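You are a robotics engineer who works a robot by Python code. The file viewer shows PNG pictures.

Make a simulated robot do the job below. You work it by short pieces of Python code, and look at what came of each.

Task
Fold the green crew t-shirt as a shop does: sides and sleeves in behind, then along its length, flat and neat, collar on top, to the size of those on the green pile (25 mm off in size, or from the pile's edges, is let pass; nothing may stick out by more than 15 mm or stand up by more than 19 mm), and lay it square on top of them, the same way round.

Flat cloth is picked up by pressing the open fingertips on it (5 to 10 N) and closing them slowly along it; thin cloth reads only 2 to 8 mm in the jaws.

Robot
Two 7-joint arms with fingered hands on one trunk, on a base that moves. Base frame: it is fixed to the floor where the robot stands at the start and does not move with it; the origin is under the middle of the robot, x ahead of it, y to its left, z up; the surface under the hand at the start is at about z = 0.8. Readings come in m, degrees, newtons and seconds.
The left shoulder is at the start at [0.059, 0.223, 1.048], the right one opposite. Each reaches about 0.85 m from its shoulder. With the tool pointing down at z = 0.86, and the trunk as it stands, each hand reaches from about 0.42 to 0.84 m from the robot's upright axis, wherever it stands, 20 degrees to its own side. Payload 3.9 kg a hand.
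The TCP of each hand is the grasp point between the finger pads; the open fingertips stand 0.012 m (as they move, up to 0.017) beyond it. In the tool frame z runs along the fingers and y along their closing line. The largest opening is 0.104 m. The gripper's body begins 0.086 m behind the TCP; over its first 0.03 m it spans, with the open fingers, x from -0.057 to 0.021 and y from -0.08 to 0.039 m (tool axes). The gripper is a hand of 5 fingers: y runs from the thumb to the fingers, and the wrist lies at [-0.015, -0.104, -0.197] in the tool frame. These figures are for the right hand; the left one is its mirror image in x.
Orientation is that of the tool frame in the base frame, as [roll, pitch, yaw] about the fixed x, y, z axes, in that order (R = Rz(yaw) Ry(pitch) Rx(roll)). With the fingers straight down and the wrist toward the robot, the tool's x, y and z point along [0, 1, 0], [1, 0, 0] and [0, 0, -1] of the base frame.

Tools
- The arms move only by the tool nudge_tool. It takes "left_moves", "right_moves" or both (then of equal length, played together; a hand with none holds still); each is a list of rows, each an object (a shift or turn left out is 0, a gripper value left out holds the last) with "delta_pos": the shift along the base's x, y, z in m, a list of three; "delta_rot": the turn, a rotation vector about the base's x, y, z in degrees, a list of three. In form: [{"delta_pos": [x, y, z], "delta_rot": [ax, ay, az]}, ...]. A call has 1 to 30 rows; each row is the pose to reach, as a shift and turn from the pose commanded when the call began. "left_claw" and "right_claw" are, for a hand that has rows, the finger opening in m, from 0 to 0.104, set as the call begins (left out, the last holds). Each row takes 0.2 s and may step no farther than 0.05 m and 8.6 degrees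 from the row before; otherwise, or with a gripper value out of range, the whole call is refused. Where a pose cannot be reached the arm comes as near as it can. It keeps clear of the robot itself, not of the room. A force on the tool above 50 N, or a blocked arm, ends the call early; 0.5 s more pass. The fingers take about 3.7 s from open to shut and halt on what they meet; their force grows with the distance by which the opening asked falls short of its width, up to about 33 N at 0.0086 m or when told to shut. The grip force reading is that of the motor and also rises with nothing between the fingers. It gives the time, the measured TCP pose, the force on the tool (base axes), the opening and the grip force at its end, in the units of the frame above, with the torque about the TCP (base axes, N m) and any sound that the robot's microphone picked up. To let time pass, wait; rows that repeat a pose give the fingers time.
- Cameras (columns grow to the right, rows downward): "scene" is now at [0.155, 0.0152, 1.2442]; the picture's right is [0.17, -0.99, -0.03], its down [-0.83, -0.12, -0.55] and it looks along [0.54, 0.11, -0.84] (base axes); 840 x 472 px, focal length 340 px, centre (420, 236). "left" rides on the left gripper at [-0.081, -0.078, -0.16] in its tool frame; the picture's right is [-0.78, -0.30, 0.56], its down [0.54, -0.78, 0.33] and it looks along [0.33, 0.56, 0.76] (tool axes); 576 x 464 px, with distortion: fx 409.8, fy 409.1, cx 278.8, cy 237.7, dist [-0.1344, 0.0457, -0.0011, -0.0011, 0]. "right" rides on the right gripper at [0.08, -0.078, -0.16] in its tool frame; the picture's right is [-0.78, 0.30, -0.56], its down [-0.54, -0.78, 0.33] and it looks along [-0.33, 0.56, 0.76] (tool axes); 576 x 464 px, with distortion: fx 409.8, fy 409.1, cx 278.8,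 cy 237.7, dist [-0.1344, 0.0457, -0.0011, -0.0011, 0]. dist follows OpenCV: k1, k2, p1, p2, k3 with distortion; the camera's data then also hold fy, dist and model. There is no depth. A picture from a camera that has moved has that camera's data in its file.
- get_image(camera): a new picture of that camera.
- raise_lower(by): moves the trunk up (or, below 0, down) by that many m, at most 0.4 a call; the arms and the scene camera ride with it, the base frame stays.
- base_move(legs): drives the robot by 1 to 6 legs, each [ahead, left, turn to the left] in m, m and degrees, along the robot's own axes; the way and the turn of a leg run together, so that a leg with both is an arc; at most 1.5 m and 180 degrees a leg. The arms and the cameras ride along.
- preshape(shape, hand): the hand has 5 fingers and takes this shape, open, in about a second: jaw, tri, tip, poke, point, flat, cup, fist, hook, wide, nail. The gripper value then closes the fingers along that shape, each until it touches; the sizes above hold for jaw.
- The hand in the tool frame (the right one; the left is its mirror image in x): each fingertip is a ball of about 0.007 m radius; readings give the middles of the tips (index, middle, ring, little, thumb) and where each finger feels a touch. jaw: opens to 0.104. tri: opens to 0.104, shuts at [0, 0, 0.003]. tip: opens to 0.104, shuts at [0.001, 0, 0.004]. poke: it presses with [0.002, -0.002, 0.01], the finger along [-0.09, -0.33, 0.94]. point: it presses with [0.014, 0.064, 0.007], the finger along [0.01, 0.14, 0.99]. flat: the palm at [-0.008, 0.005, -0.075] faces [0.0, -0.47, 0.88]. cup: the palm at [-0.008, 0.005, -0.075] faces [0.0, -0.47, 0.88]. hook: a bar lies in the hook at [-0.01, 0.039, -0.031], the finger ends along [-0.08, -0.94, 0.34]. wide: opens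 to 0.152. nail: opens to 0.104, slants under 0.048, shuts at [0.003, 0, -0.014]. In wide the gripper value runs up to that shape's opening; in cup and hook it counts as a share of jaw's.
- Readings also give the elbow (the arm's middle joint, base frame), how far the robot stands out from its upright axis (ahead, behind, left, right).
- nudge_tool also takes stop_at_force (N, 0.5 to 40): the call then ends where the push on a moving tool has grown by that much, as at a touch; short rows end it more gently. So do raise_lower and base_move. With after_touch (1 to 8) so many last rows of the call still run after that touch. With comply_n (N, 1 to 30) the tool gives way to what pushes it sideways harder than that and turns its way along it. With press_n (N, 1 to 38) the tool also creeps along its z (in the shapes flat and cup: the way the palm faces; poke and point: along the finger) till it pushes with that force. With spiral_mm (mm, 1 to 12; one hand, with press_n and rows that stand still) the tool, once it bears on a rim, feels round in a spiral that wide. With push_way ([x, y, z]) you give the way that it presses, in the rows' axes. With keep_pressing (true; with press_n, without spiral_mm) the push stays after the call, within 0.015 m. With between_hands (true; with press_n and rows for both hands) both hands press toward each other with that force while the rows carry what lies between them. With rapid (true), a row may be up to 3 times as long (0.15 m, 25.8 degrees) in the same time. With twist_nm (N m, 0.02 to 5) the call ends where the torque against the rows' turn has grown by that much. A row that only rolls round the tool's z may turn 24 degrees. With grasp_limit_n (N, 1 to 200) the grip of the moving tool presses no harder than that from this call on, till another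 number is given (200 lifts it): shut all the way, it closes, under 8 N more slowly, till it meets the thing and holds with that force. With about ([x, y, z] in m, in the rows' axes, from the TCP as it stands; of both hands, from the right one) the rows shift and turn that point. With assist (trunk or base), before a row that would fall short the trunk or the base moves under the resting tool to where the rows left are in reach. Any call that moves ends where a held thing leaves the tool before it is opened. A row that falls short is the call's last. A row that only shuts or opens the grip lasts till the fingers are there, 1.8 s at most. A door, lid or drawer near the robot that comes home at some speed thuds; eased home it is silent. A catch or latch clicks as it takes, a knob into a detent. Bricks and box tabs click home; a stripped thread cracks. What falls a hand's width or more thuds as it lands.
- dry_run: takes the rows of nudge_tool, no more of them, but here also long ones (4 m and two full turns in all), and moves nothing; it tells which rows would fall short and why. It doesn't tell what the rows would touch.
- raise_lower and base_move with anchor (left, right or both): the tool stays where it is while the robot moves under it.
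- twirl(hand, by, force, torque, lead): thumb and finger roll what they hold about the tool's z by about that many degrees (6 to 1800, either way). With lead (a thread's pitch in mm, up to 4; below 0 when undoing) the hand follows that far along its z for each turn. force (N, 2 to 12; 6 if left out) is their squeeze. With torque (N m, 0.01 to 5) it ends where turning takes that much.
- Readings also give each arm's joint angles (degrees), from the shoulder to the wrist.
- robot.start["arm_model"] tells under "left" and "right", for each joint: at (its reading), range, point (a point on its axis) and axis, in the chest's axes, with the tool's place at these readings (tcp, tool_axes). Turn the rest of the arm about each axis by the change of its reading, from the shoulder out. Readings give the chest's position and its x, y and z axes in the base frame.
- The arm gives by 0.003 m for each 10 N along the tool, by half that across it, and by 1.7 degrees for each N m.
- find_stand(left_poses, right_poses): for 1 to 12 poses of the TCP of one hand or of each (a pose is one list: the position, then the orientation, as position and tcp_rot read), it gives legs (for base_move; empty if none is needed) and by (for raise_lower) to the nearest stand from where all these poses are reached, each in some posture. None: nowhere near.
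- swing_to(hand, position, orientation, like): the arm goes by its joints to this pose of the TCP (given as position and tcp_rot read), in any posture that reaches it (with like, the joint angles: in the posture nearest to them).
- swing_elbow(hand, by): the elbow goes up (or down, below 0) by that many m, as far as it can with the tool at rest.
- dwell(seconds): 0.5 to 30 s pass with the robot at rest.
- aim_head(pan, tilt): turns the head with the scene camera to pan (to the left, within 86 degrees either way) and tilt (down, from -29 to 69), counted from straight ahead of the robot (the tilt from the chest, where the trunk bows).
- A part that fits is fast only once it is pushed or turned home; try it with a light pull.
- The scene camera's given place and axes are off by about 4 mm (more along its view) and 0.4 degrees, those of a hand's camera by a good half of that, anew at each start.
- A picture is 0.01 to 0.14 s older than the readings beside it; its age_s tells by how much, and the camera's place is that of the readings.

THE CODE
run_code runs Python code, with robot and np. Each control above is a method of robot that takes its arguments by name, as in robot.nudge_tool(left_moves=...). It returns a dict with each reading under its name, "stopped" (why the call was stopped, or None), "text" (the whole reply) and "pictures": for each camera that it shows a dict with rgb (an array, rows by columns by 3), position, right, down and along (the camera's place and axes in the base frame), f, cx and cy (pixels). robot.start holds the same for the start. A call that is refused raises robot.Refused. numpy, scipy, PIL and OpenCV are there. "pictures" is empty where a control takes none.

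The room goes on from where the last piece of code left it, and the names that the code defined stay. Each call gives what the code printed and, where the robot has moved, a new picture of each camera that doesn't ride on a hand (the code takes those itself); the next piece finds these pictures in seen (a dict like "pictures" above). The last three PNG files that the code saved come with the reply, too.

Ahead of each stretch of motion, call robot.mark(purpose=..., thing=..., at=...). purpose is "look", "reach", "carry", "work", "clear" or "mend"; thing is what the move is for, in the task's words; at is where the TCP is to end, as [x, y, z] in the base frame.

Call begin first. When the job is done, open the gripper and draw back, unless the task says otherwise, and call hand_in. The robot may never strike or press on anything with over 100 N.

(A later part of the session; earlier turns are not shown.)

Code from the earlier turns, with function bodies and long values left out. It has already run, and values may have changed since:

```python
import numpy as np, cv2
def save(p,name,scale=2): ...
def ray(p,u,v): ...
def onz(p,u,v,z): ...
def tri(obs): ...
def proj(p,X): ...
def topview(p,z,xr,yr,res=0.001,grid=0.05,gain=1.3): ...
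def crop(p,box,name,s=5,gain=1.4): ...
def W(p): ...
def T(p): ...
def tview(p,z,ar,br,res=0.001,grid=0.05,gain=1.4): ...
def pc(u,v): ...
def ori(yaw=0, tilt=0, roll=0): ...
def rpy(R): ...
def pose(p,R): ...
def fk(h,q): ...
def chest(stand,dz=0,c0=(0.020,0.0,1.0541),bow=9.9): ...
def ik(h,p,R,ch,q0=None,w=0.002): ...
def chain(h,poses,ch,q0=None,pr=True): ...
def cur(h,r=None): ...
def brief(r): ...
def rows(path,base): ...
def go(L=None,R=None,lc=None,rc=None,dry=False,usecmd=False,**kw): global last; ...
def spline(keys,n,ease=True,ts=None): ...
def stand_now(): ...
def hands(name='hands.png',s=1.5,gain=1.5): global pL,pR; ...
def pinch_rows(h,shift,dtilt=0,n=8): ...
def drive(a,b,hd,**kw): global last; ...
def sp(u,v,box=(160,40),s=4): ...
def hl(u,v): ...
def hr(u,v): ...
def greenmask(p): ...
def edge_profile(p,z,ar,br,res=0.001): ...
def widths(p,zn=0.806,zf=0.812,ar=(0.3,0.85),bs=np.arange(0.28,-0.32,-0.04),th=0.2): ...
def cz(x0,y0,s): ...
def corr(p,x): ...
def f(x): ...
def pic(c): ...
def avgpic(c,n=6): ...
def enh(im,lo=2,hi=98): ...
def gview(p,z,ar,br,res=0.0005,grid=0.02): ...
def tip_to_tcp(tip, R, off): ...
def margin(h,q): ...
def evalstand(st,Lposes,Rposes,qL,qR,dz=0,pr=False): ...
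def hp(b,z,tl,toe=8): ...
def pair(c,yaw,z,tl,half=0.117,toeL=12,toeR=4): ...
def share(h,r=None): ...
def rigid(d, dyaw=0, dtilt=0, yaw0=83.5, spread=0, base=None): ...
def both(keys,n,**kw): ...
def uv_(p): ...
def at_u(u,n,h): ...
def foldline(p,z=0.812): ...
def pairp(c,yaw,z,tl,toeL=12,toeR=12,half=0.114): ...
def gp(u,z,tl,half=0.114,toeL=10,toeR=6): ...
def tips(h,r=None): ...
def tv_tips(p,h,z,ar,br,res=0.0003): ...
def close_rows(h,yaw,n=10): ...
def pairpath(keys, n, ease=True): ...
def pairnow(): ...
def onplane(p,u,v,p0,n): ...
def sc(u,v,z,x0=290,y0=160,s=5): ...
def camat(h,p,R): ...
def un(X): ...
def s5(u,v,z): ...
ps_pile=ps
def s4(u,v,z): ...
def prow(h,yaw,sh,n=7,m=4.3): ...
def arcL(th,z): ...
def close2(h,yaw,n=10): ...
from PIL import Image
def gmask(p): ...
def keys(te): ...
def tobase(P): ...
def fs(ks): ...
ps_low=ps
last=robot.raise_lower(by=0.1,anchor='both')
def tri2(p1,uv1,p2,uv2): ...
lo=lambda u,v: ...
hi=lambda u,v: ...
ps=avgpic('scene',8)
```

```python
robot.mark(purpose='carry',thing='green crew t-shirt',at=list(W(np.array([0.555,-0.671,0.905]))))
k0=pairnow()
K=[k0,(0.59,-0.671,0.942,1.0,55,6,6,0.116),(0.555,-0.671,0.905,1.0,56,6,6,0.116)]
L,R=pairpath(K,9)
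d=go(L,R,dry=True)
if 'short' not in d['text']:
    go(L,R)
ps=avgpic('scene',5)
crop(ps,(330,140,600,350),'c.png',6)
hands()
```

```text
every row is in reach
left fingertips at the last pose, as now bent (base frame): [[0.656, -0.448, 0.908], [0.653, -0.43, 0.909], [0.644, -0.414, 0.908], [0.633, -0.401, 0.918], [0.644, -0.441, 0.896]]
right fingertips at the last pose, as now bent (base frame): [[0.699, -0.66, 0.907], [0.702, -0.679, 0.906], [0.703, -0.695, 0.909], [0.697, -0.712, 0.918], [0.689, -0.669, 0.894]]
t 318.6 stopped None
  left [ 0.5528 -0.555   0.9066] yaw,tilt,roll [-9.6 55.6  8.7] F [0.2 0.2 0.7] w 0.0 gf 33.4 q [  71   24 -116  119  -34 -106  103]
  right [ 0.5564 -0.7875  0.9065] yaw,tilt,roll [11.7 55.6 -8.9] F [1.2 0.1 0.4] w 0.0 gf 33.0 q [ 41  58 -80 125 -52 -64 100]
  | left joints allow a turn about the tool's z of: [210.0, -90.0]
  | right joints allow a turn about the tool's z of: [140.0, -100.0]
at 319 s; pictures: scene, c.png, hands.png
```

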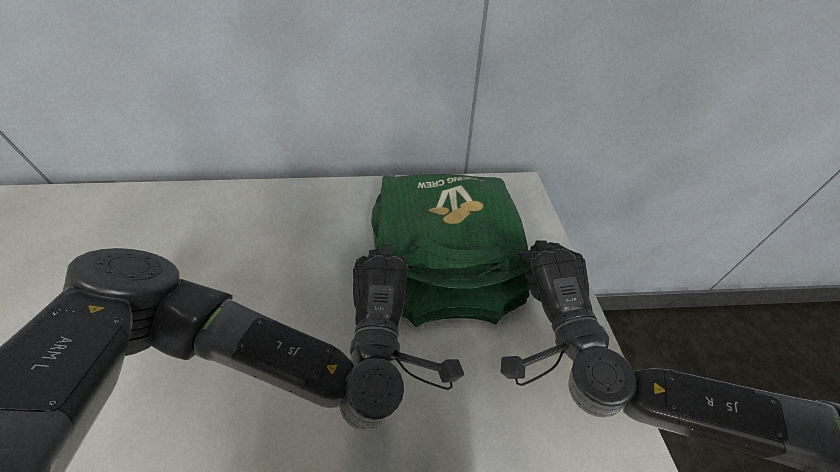

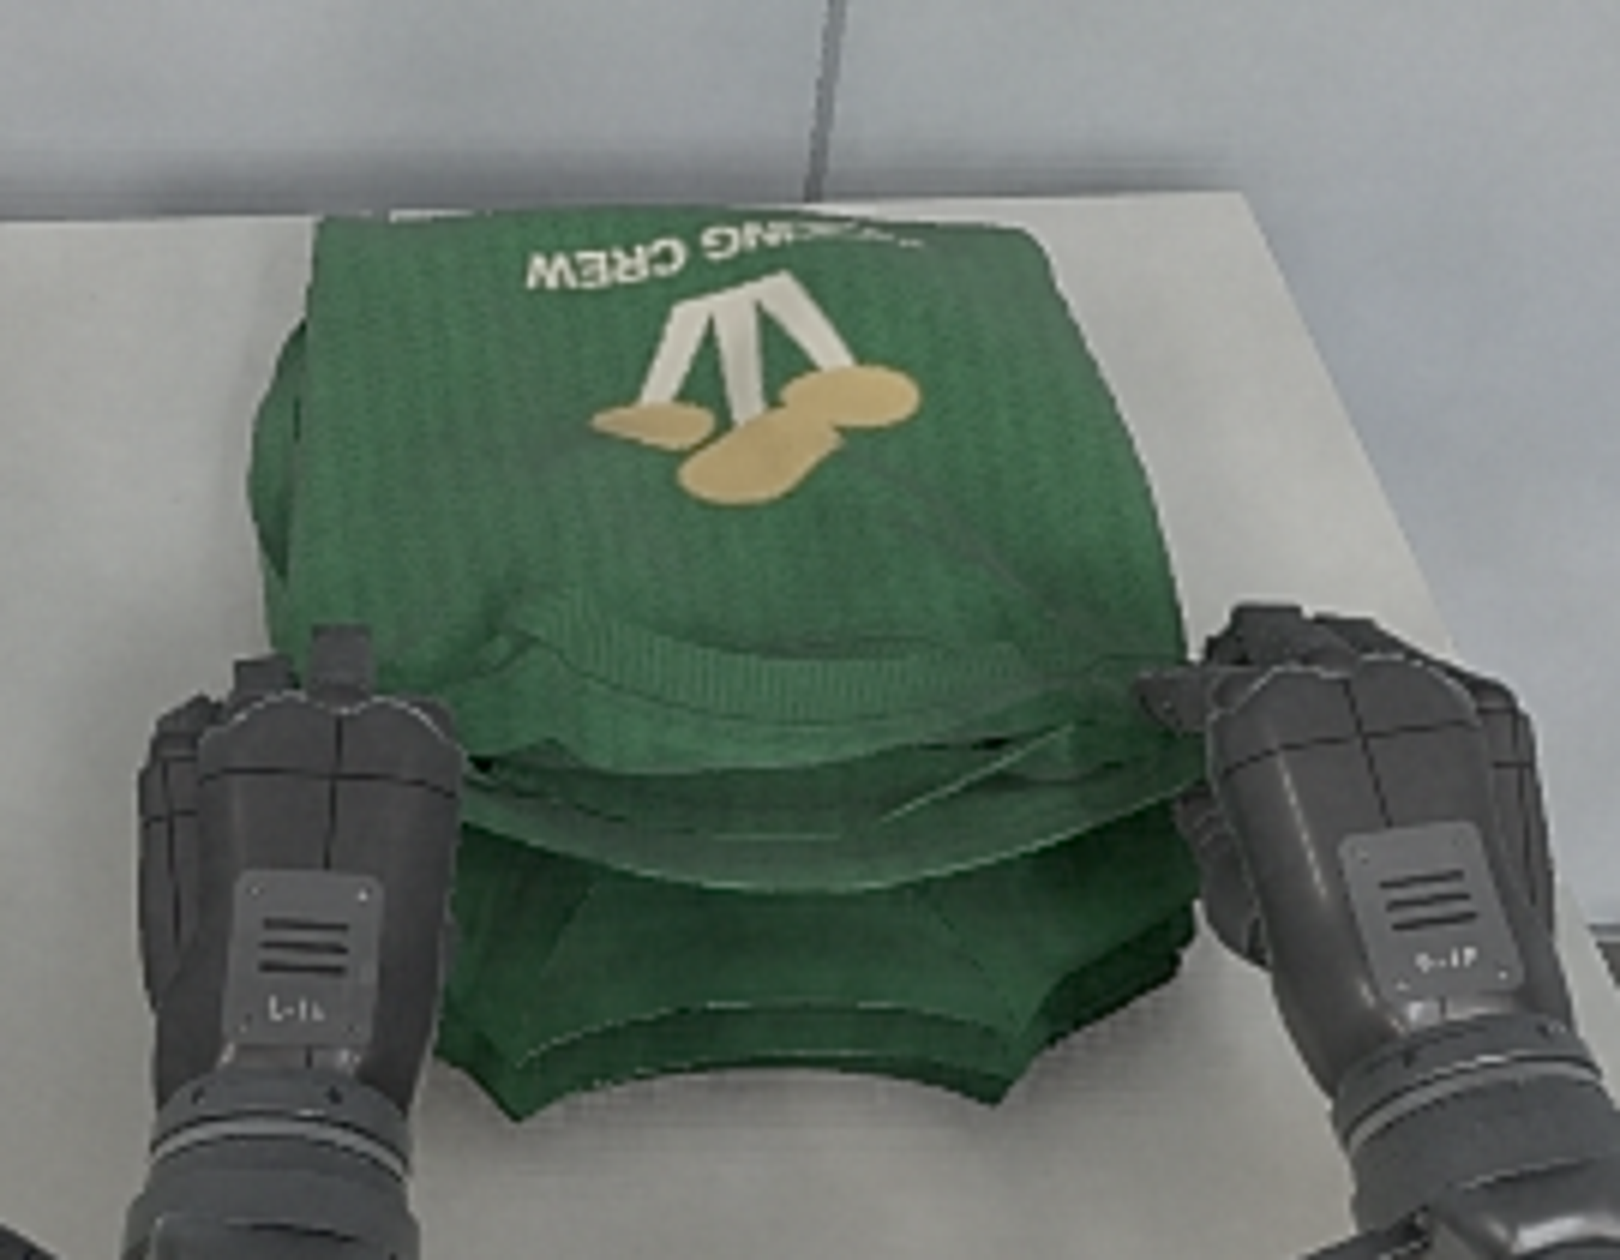

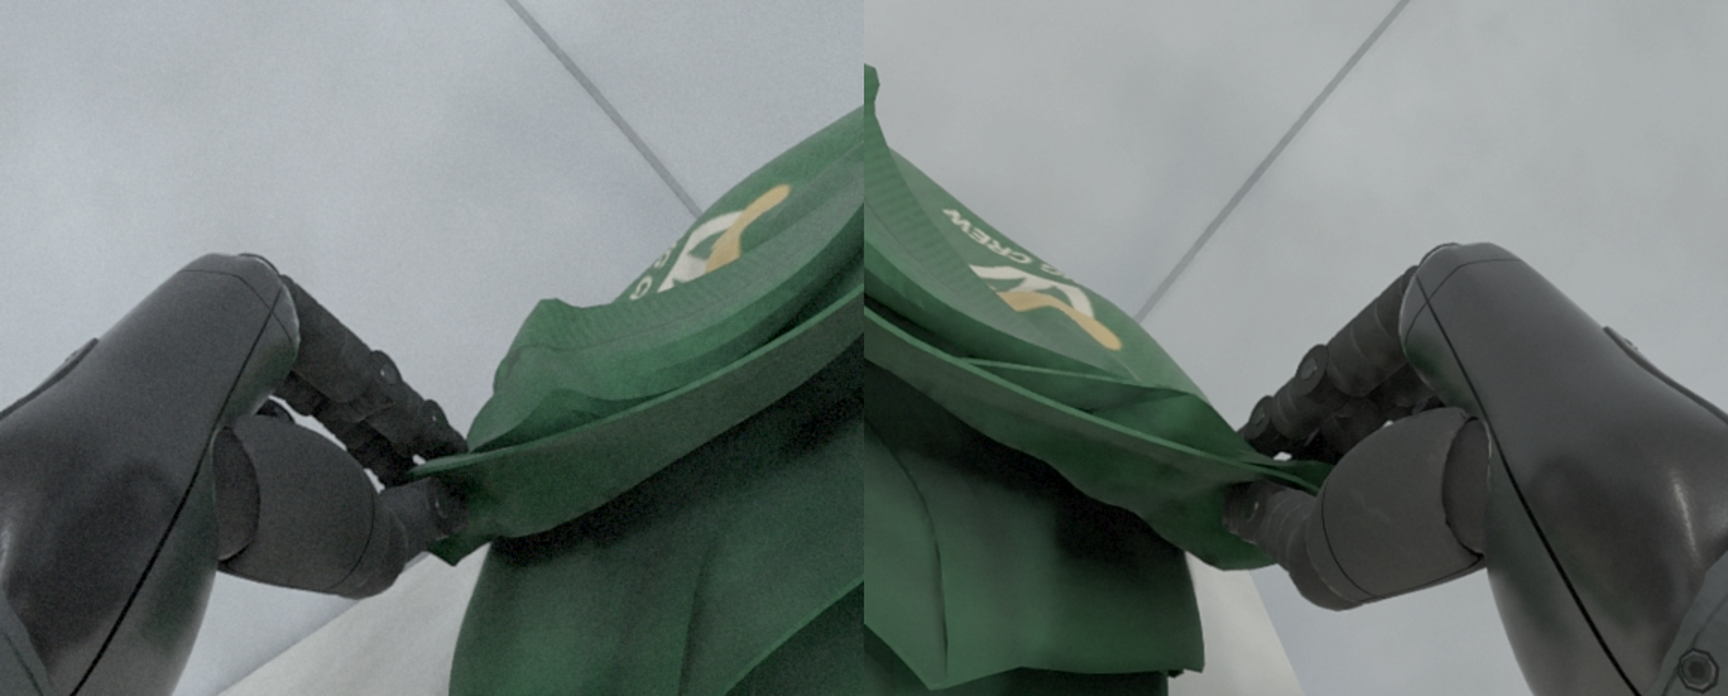

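```python
s6=lambda u,v,z: T(onz(ps,330+u/6-0.42,140+v/6-0.42,z)).round(3)
for z in (0.86,0.875,0.89):
    print('z',z)
    for nm,(u,v) in dict(FL=(316,217),Fm=(650,205),FR=(1035,230),L1=(305,320),Lb=(246,480),Ltop=(296,480),L3=(272,650),R1=(1090,360),R2=(1150,510),R3=(1186,650),hem=(780,893),W=(528,272),blobR=(920,396),blobN=(740,505)).items(): print('  ',nm,s6(u,v,z))
print('pile',s6(510,1072,0.85),s6(1035,1045,0.85))
# pile outline in this picture
import cv2
def proj_t(p,X):
    d=W(np.array(X,float))-np.array(p['position']); z=d@np.array(p['along'])
    return np.array([p['cx']+p['f']*(d@np.array(p['right']))/z,p['cy']+p['f']*(d@np.array(p['down']))/z])
PO=[(0.838,-0.5213),(0.8445,-0.7935),(0.534,-0.8001),(0.4849,-0.7357),(0.4791,-0.5908),(0.5245,-0.5254)]
def overlay(p,box,name,s,zs=(0.85,0.87),gain=1.4):
    im=np.asarray(p['rgb'])[box[1]:box[3],box[0]:box[2]]
    im=np.clip(255*(im/255.)**(1/gain),0,255).astype(np.uint8)
    im=np.array(Image.fromarray(im).resize((im.shape[1]*s,im.shape[0]*s),Image.BICUBIC))
    for z,c in zip(zs,((255,60,60),(255,255,0))):
        pts=np.array([(proj_t(p,(a,b,z))-np.array(box[:2])+0.5)*s for a,b in PO]).astype(np.int32)
        cv2.polylines(im,[pts],True,c,1,cv2.LINE_AA)
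    Image.fromarray(im).save(name)
overlay(ps,(330,140,600,350),'o.png',6)
```

```text
z 0.86
   FL [ 0.863 -0.518  0.86 ]
   Fm [ 0.867 -0.654  0.86 ]
   FR [ 0.846 -0.808  0.86 ]
   L1 [ 0.797 -0.516  0.86 ]
   Lb [ 0.709 -0.5    0.86 ]
   Ltop [ 0.709 -0.517  0.86 ]
   L3 [ 0.629 -0.514  0.86 ]
   R1 [ 0.766 -0.813  0.86 ]
   R2 [ 0.685 -0.817  0.86 ]
   R3 [ 0.62  -0.813  0.86 ]
   hem [ 0.529 -0.669  0.86 ]
   W [ 0.825 -0.603  0.86 ]
   blobR [ 0.747 -0.746  0.86 ]
   blobN [ 0.692 -0.673  0.86 ]
z 0.875
   FL [ 0.842 -0.52   0.875]
   Fm [ 0.847 -0.652  0.875]
   FR [ 0.826 -0.802  0.875]
   L1 [ 0.779 -0.518  0.875]
   Lb [ 0.694 -0.502  0.875]
   Ltop [ 0.693 -0.519  0.875]
   L3 [ 0.616 -0.516  0.875]
   R1 [ 0.748 -0.806  0.875]
   R2 [ 0.67  -0.81   0.875]
   R3 [ 0.607 -0.806  0.875]
   hem [ 0.518 -0.667  0.875]
   W [ 0.805 -0.602  0.875]
   blobR [ 0.73  -0.741  0.875]
   blobN [ 0.677 -0.671  0.875]
z 0.89
   FL [ 0.822 -0.522  0.89 ]
   Fm [ 0.826 -0.65   0.89 ]
   FR [ 0.807 -0.795  0.89 ]
   L1 [ 0.761 -0.52   0.89 ]
   Lb [ 0.678 -0.505  0.89 ]
   Ltop [ 0.678 -0.521  0.89 ]
   L3 [ 0.602 -0.518  0.89 ]
   R1 [ 0.731 -0.799  0.89 ]
   R2 [ 0.655 -0.803  0.89 ]
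   R3 [ 0.594 -0.8    0.89 ]
   hem [ 0.508 -0.664  0.89 ]
   W [ 0.786 -0.602  0.89 ]
   blobR [ 0.714 -0.736  0.89 ]
   blobN [ 0.662 -0.668  0.89 ]
pile [ 0.478 -0.588  0.85 ] [ 0.482 -0.737  0.85 ]
at 319 s; pictures: o.png
```

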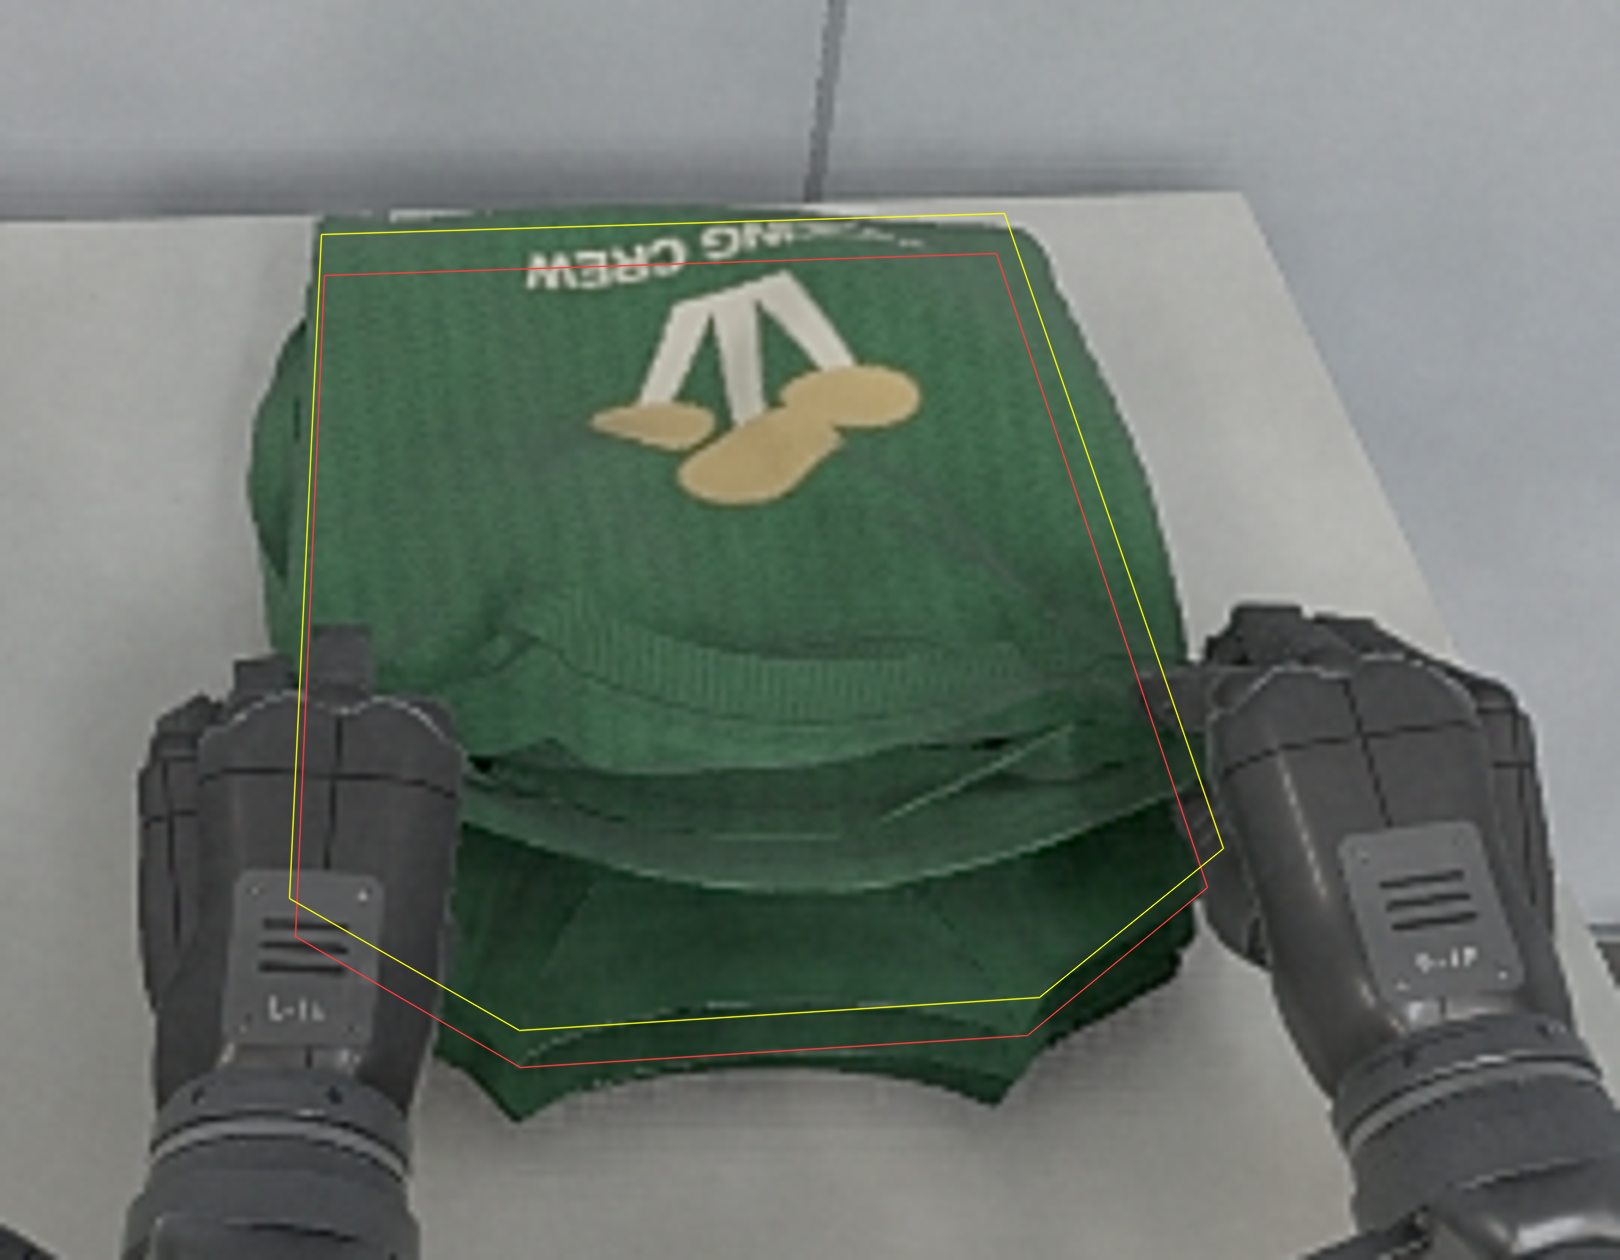

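```python
pL=avgpic('left',3); pR=avgpic('right',3)
crop(pL,(380,60,576,260),'cl.png',6); crop(pR,(0,80,220,280),'cr.png',6)
crop(ps,(400,165,510,235),'cs.png',12)
```

```text
at 319 s; pictures: cl.png, cr.png, cs.png
```

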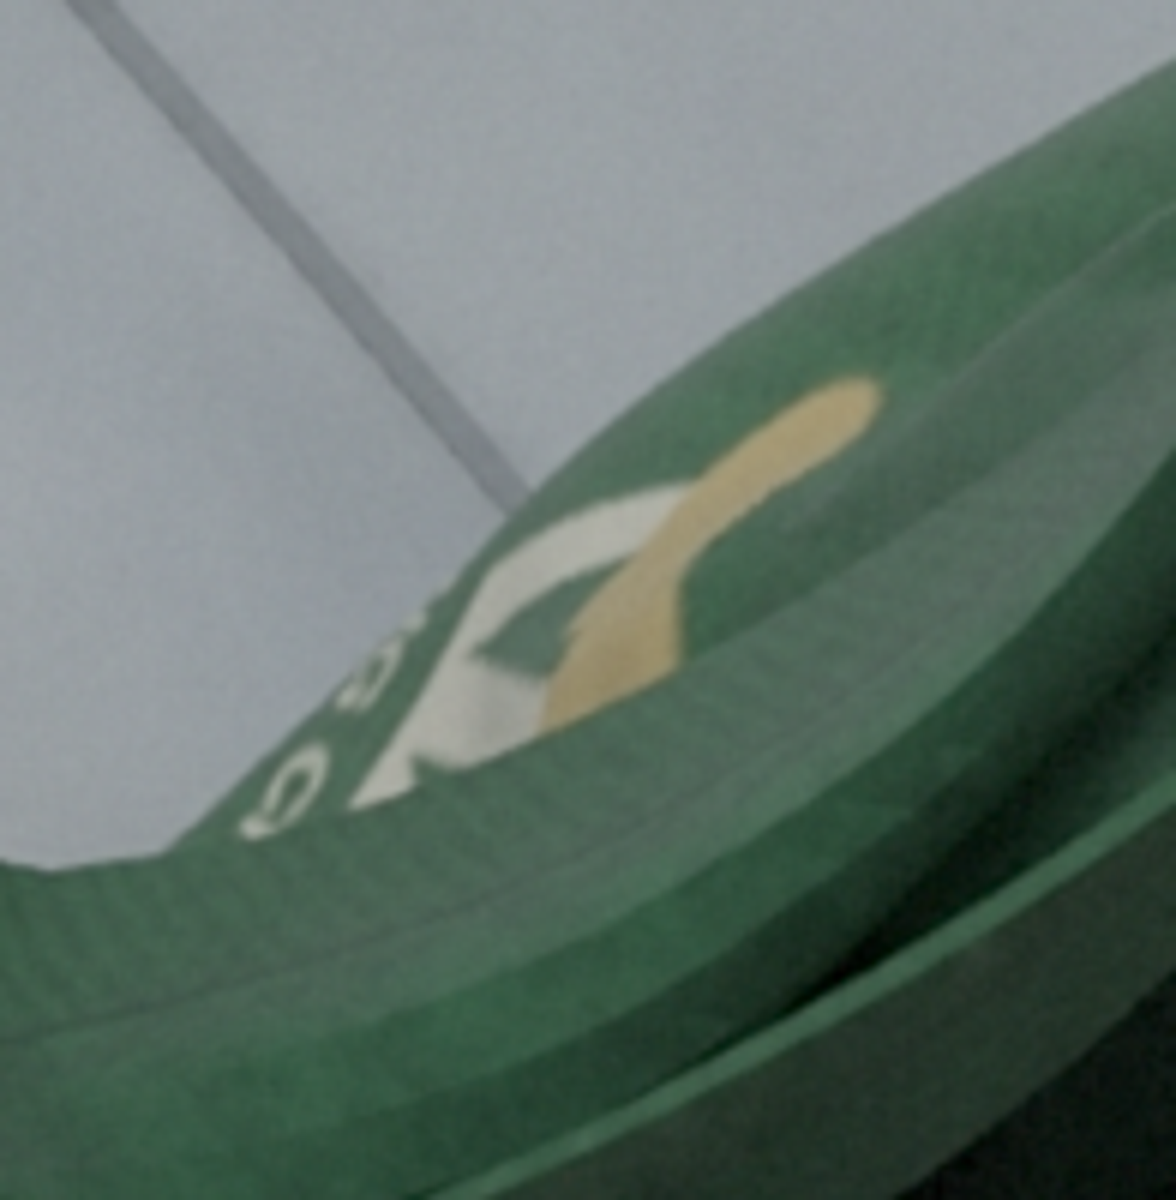

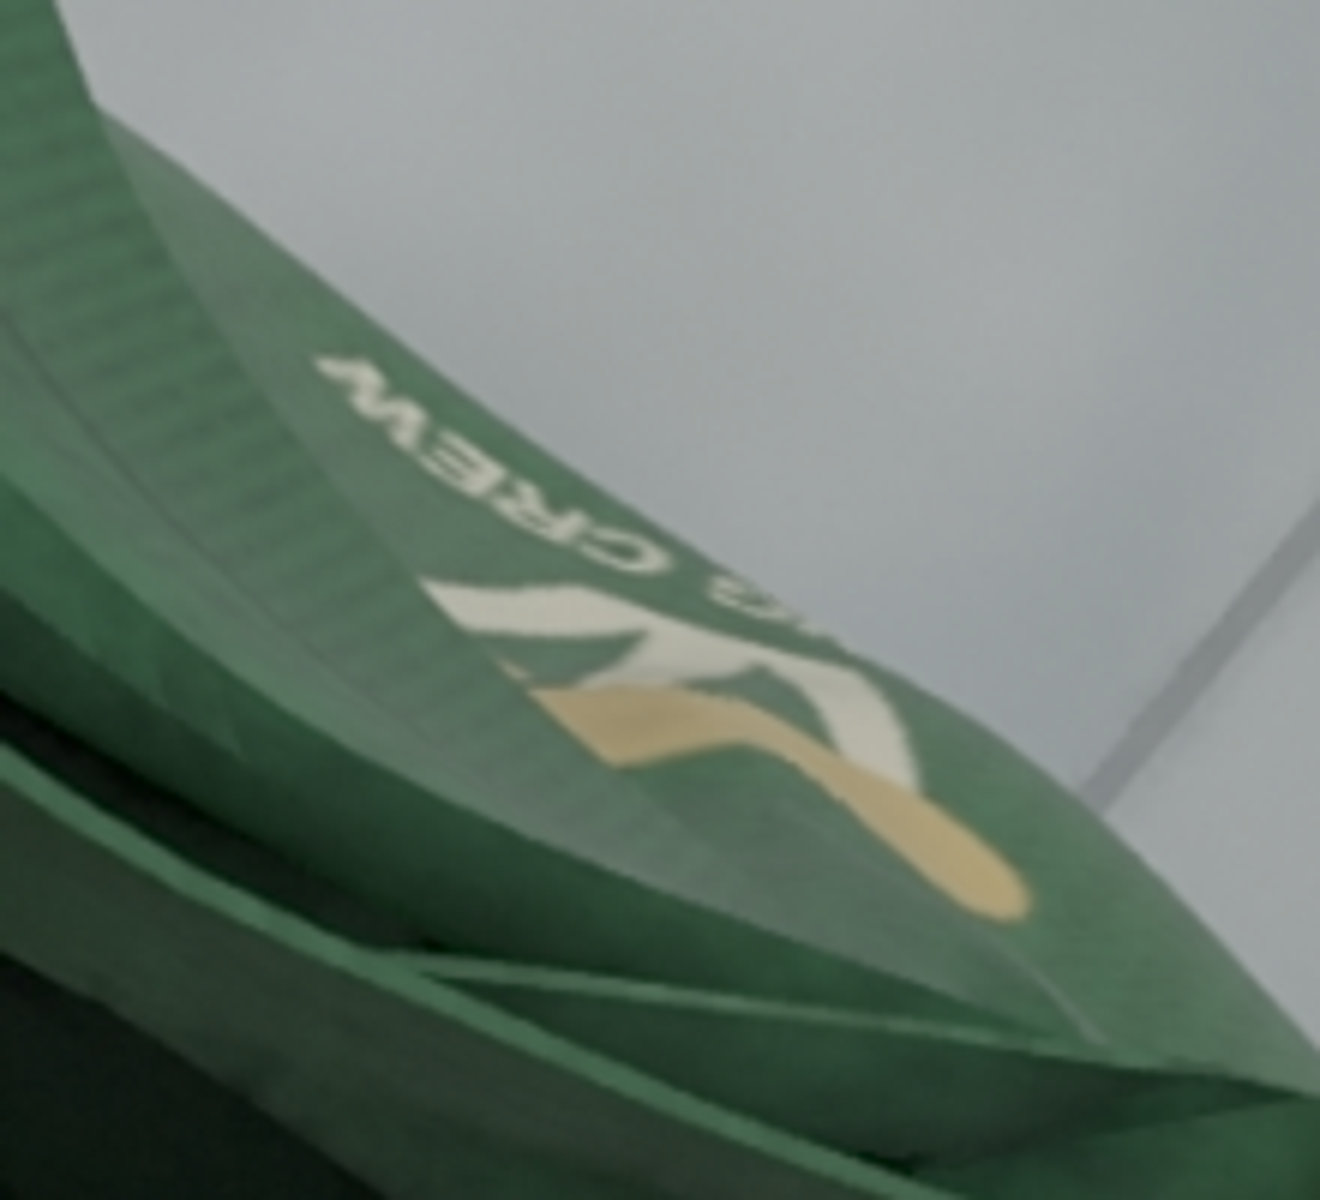

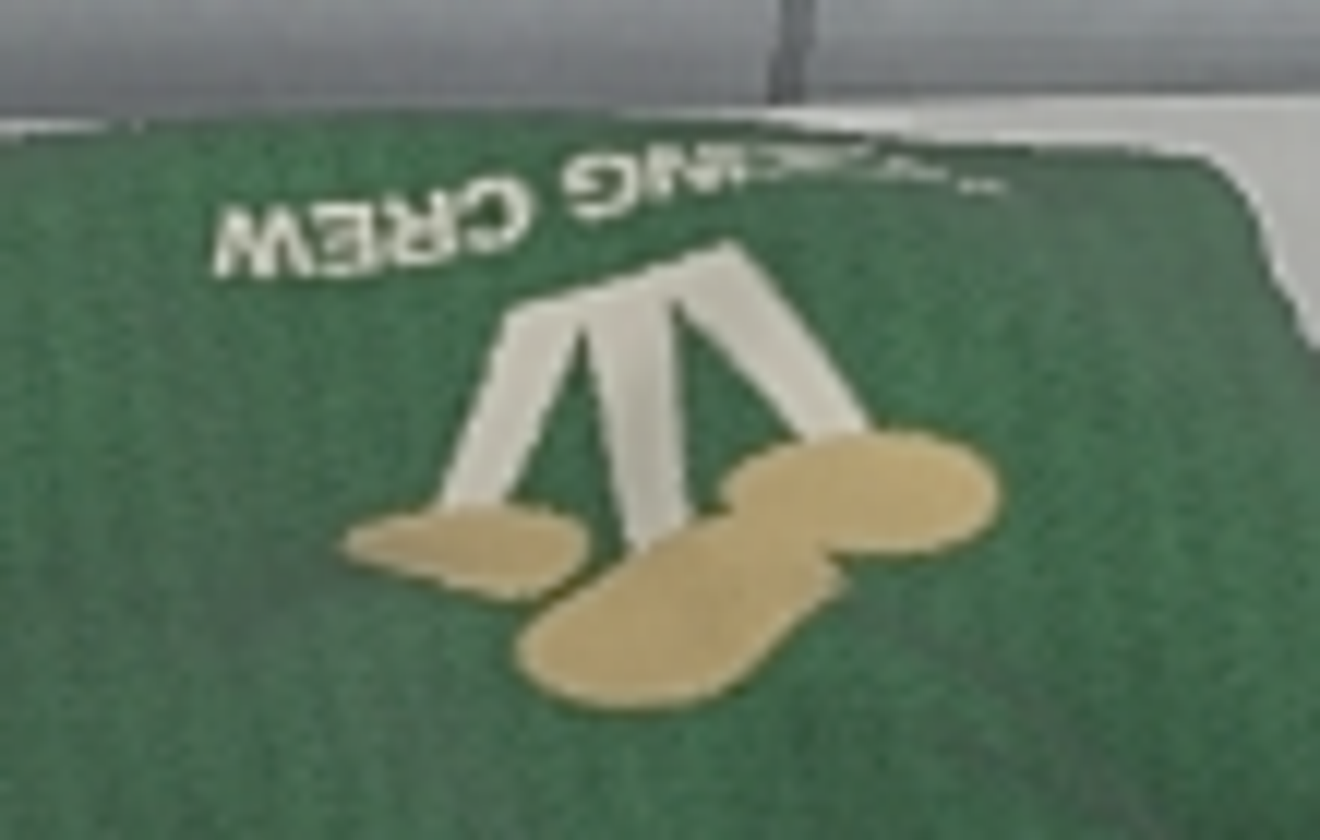

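```python
oL=lambda u,v:(pL,380+u/6-0.42,60+v/6-0.42); oR=lambda u,v:(pR,u/6-0.42,80+v/6-0.42); oS=lambda u,v:(ps,400+u/12-0.46,165+v/12-0.46)
F={'VtipR':[oS(732,240),oL(492,560),oR(850,660)],'VtipL':[oS(508,315),oL(350,803),oR(590,587)],'blobR':[oS(1000,490),oL(880,390),oR(1025,912)],'stemR':[oS(872,432),oL(700,483),oR(922,795)],'W':[oS(214,274),oR(316,364)],'notch':[oS(676,298),oL(472,655),oR(755,663)],'G':[oS(600,185),oL(368,672),oR(738,595)],'C':[oS(500,220),oL(290,788),oR(630,555)]}
for k,o in F.items():
    X,res=tri(o); print(k,T(X).round(4),np.round(res,4))
print(T(pL['position']),T(pR['position']))
```

```text
VtipR [ 0.7674 -0.6936  0.9034] [0.0007 0.0004 0.0012]
VtipL [ 0.7679 -0.6553  0.8875] [0.0007 0.0006 0.0007]
blobR [ 0.7106 -0.7346  0.8934] [0.0005 0.0007 0.0005]
stemR [ 0.7227 -0.7139  0.8968] [0.0003 0.0007 0.0005]
W [ 0.7817 -0.601   0.8867] [0.0001 0.0001]
notch [ 0.7626 -0.683   0.8944] [0.0013 0.0007 0.0009]
G [ 0.7889 -0.6718  0.8999] [0.0008 0.0009 0.0014]
C [ 0.7884 -0.6532  0.8935] [0.0012 0.0023 0.0012]
[ 0.3736 -0.6301  0.9244] [ 0.3743 -0.7188  0.9241]
at 319 s; pictures: none, as the robot has not moved
```

```python
robot.mark(purpose='carry',thing='green crew t-shirt',at=list(W(np.array([0.543,-0.671,0.886]))))
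(pl,Rl),(pr,Rr)=cur('left'),cur('right')
Lk,Rk=pairp((0.543,-0.671),1.0,0.886,58,6,6,0.115)
L=spline([(pl,Rl),(np.array([0.534,-0.557,0.886]),Lk[1])],5)
R=spline([(pr,Rr),(np.array([0.552,-0.786,0.886]),Rk[1])],5)
d=go(L,R,dry=True)
if 'short' not in d['text']:
    go(L,R)
ps=avgpic('scene',5)
overlay(ps,(330,140,600,350),'o.png',6,zs=(0.85,0.875))
hands()
```

```text
every row is in reach
left fingertips at the last pose, as now bent (base frame): [[0.638, -0.453, 0.888], [0.635, -0.436, 0.888], [0.626, -0.42, 0.888], [0.614, -0.407, 0.898], [0.627, -0.447, 0.876]]
right fingertips at the last pose, as now bent (base frame): [[0.695, -0.659, 0.888], [0.698, -0.678, 0.886], [0.698, -0.695, 0.889], [0.692, -0.711, 0.898], [0.685, -0.668, 0.874]]
t 321.6 stopped None
  left [ 0.5341 -0.5578  0.8859] yaw,tilt,roll [-10.   57.7   9.4] F [0.7 0.2 0.8] w 0.0 gf 32.9 q [  61   25 -111  117  -45 -104   98]
  right [ 0.5515 -0.7858  0.8862] yaw,tilt,roll [12.2 57.3 -9.7] F [ 1.1 -0.3  2.4] w 0.0 gf 33.2 q [ 38  56 -81 122 -58 -65 104]
  | left joints allow a turn about the tool's z of: [200.0, -100.0]
  | right joints allow a turn about the tool's z of: [160.0, -110.0]
at 324 s; pictures: scene, o.png, hands.png
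```

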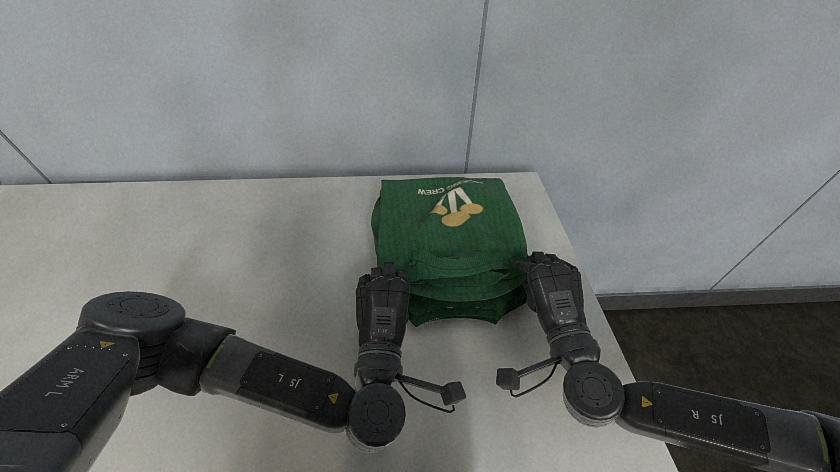

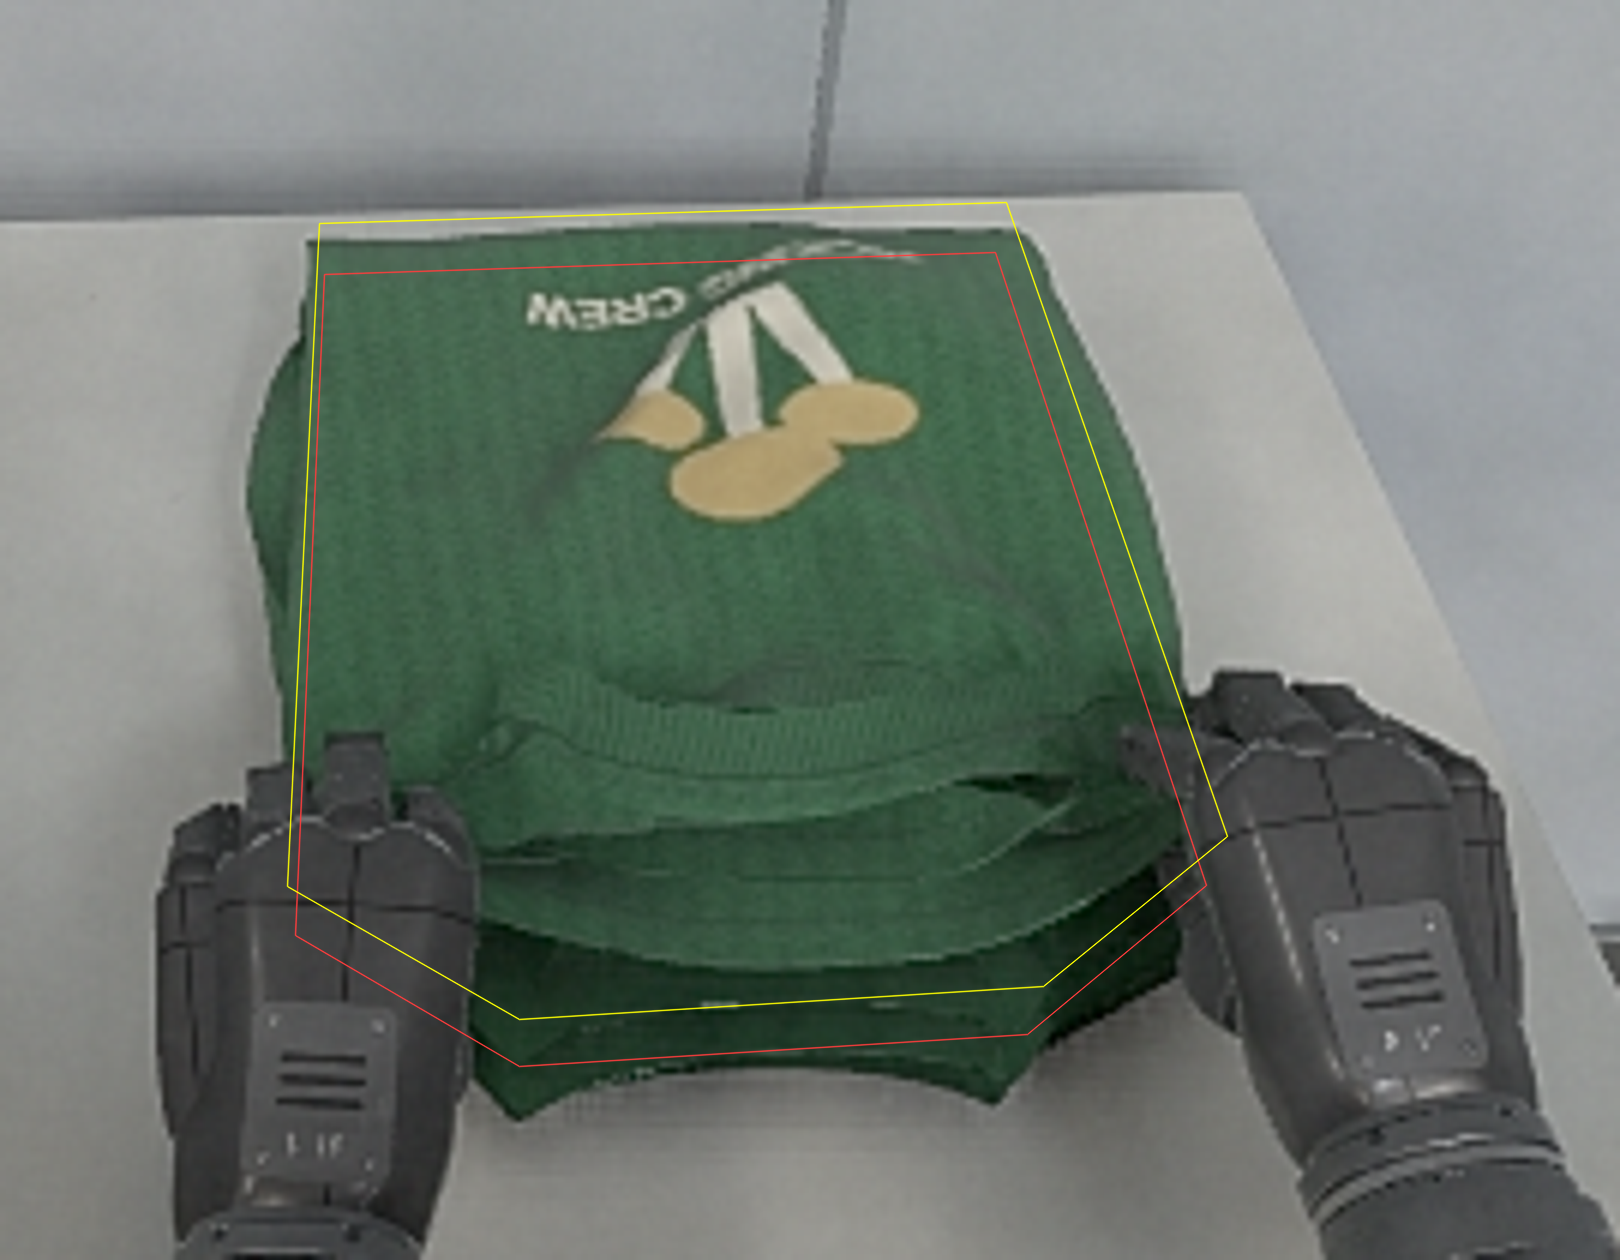

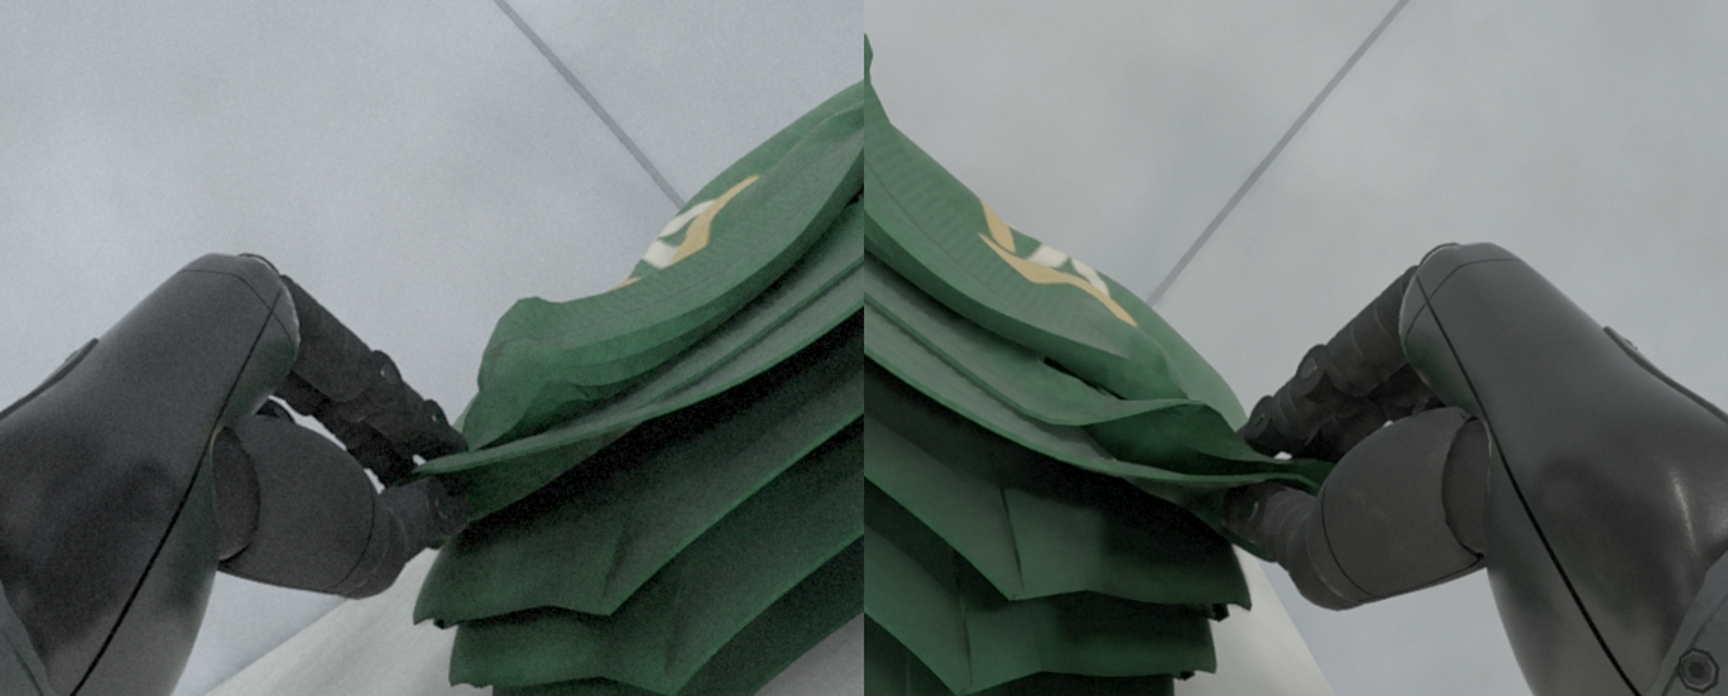

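```python
ps=avgpic('scene',12); pL=avgpic('left',3); pR=avgpic('right',3)
crop(ps,(360,170,450,280),'c1.png',11,gain=1.8)
crop(ps,(450,165,545,275),'c2.png',11,gain=1.8)
# pile collar tips by hand cameras + the clean picture
crop(ps_pile,(350,95,580,295),'c3.png',6)
print(T(ps_pile['position']))
for nm,o in dict(CL=[(pL,610/1.5-0.17,612/1.5-0.17),(ps_low,*lo(503,918))],CR=[(pR,(1017-864)/1.5-0.17,599/1.5-0.17),(ps_low,*lo(925,893))],SL=[(pL,413/1.5,615/1.5),(ps_pile,0,0)]).items():
    if nm=='SL': continue
    X,res=tri(o); print(nm,T(X).round(4),np.round(res,4))
for nm,(p,u,v,a) in dict(SL=(pL,413/1.5,617/1.5,0.5245),SR=(pR,(1251-864)/1.5,607/1.5,0.534),SL2=(pL,450/1.5,682/1.5,0.5245),SR2=(pR,(1217-864)/1.5,670/1.5,0.534)).items():
    print(nm,onplane(p,u,v,[a,0,0],np.array([1.,0,0])).round(4))
```

```text
[ 0.2442 -0.5883  1.2437]
CL [ 0.4865 -0.5909  0.8388] [0.0002 0.0002]
CR [ 0.4924 -0.7383  0.8378] [0.0009 0.0009]
SL [ 0.5245 -0.5269  0.8521]
SR [ 0.534  -0.8007  0.8507]
SL2 [ 0.5245 -0.5228  0.8281]
SR2 [ 0.534  -0.8048  0.8292]
at 324 s; pictures: c1.png, c2.png, c3.png
```

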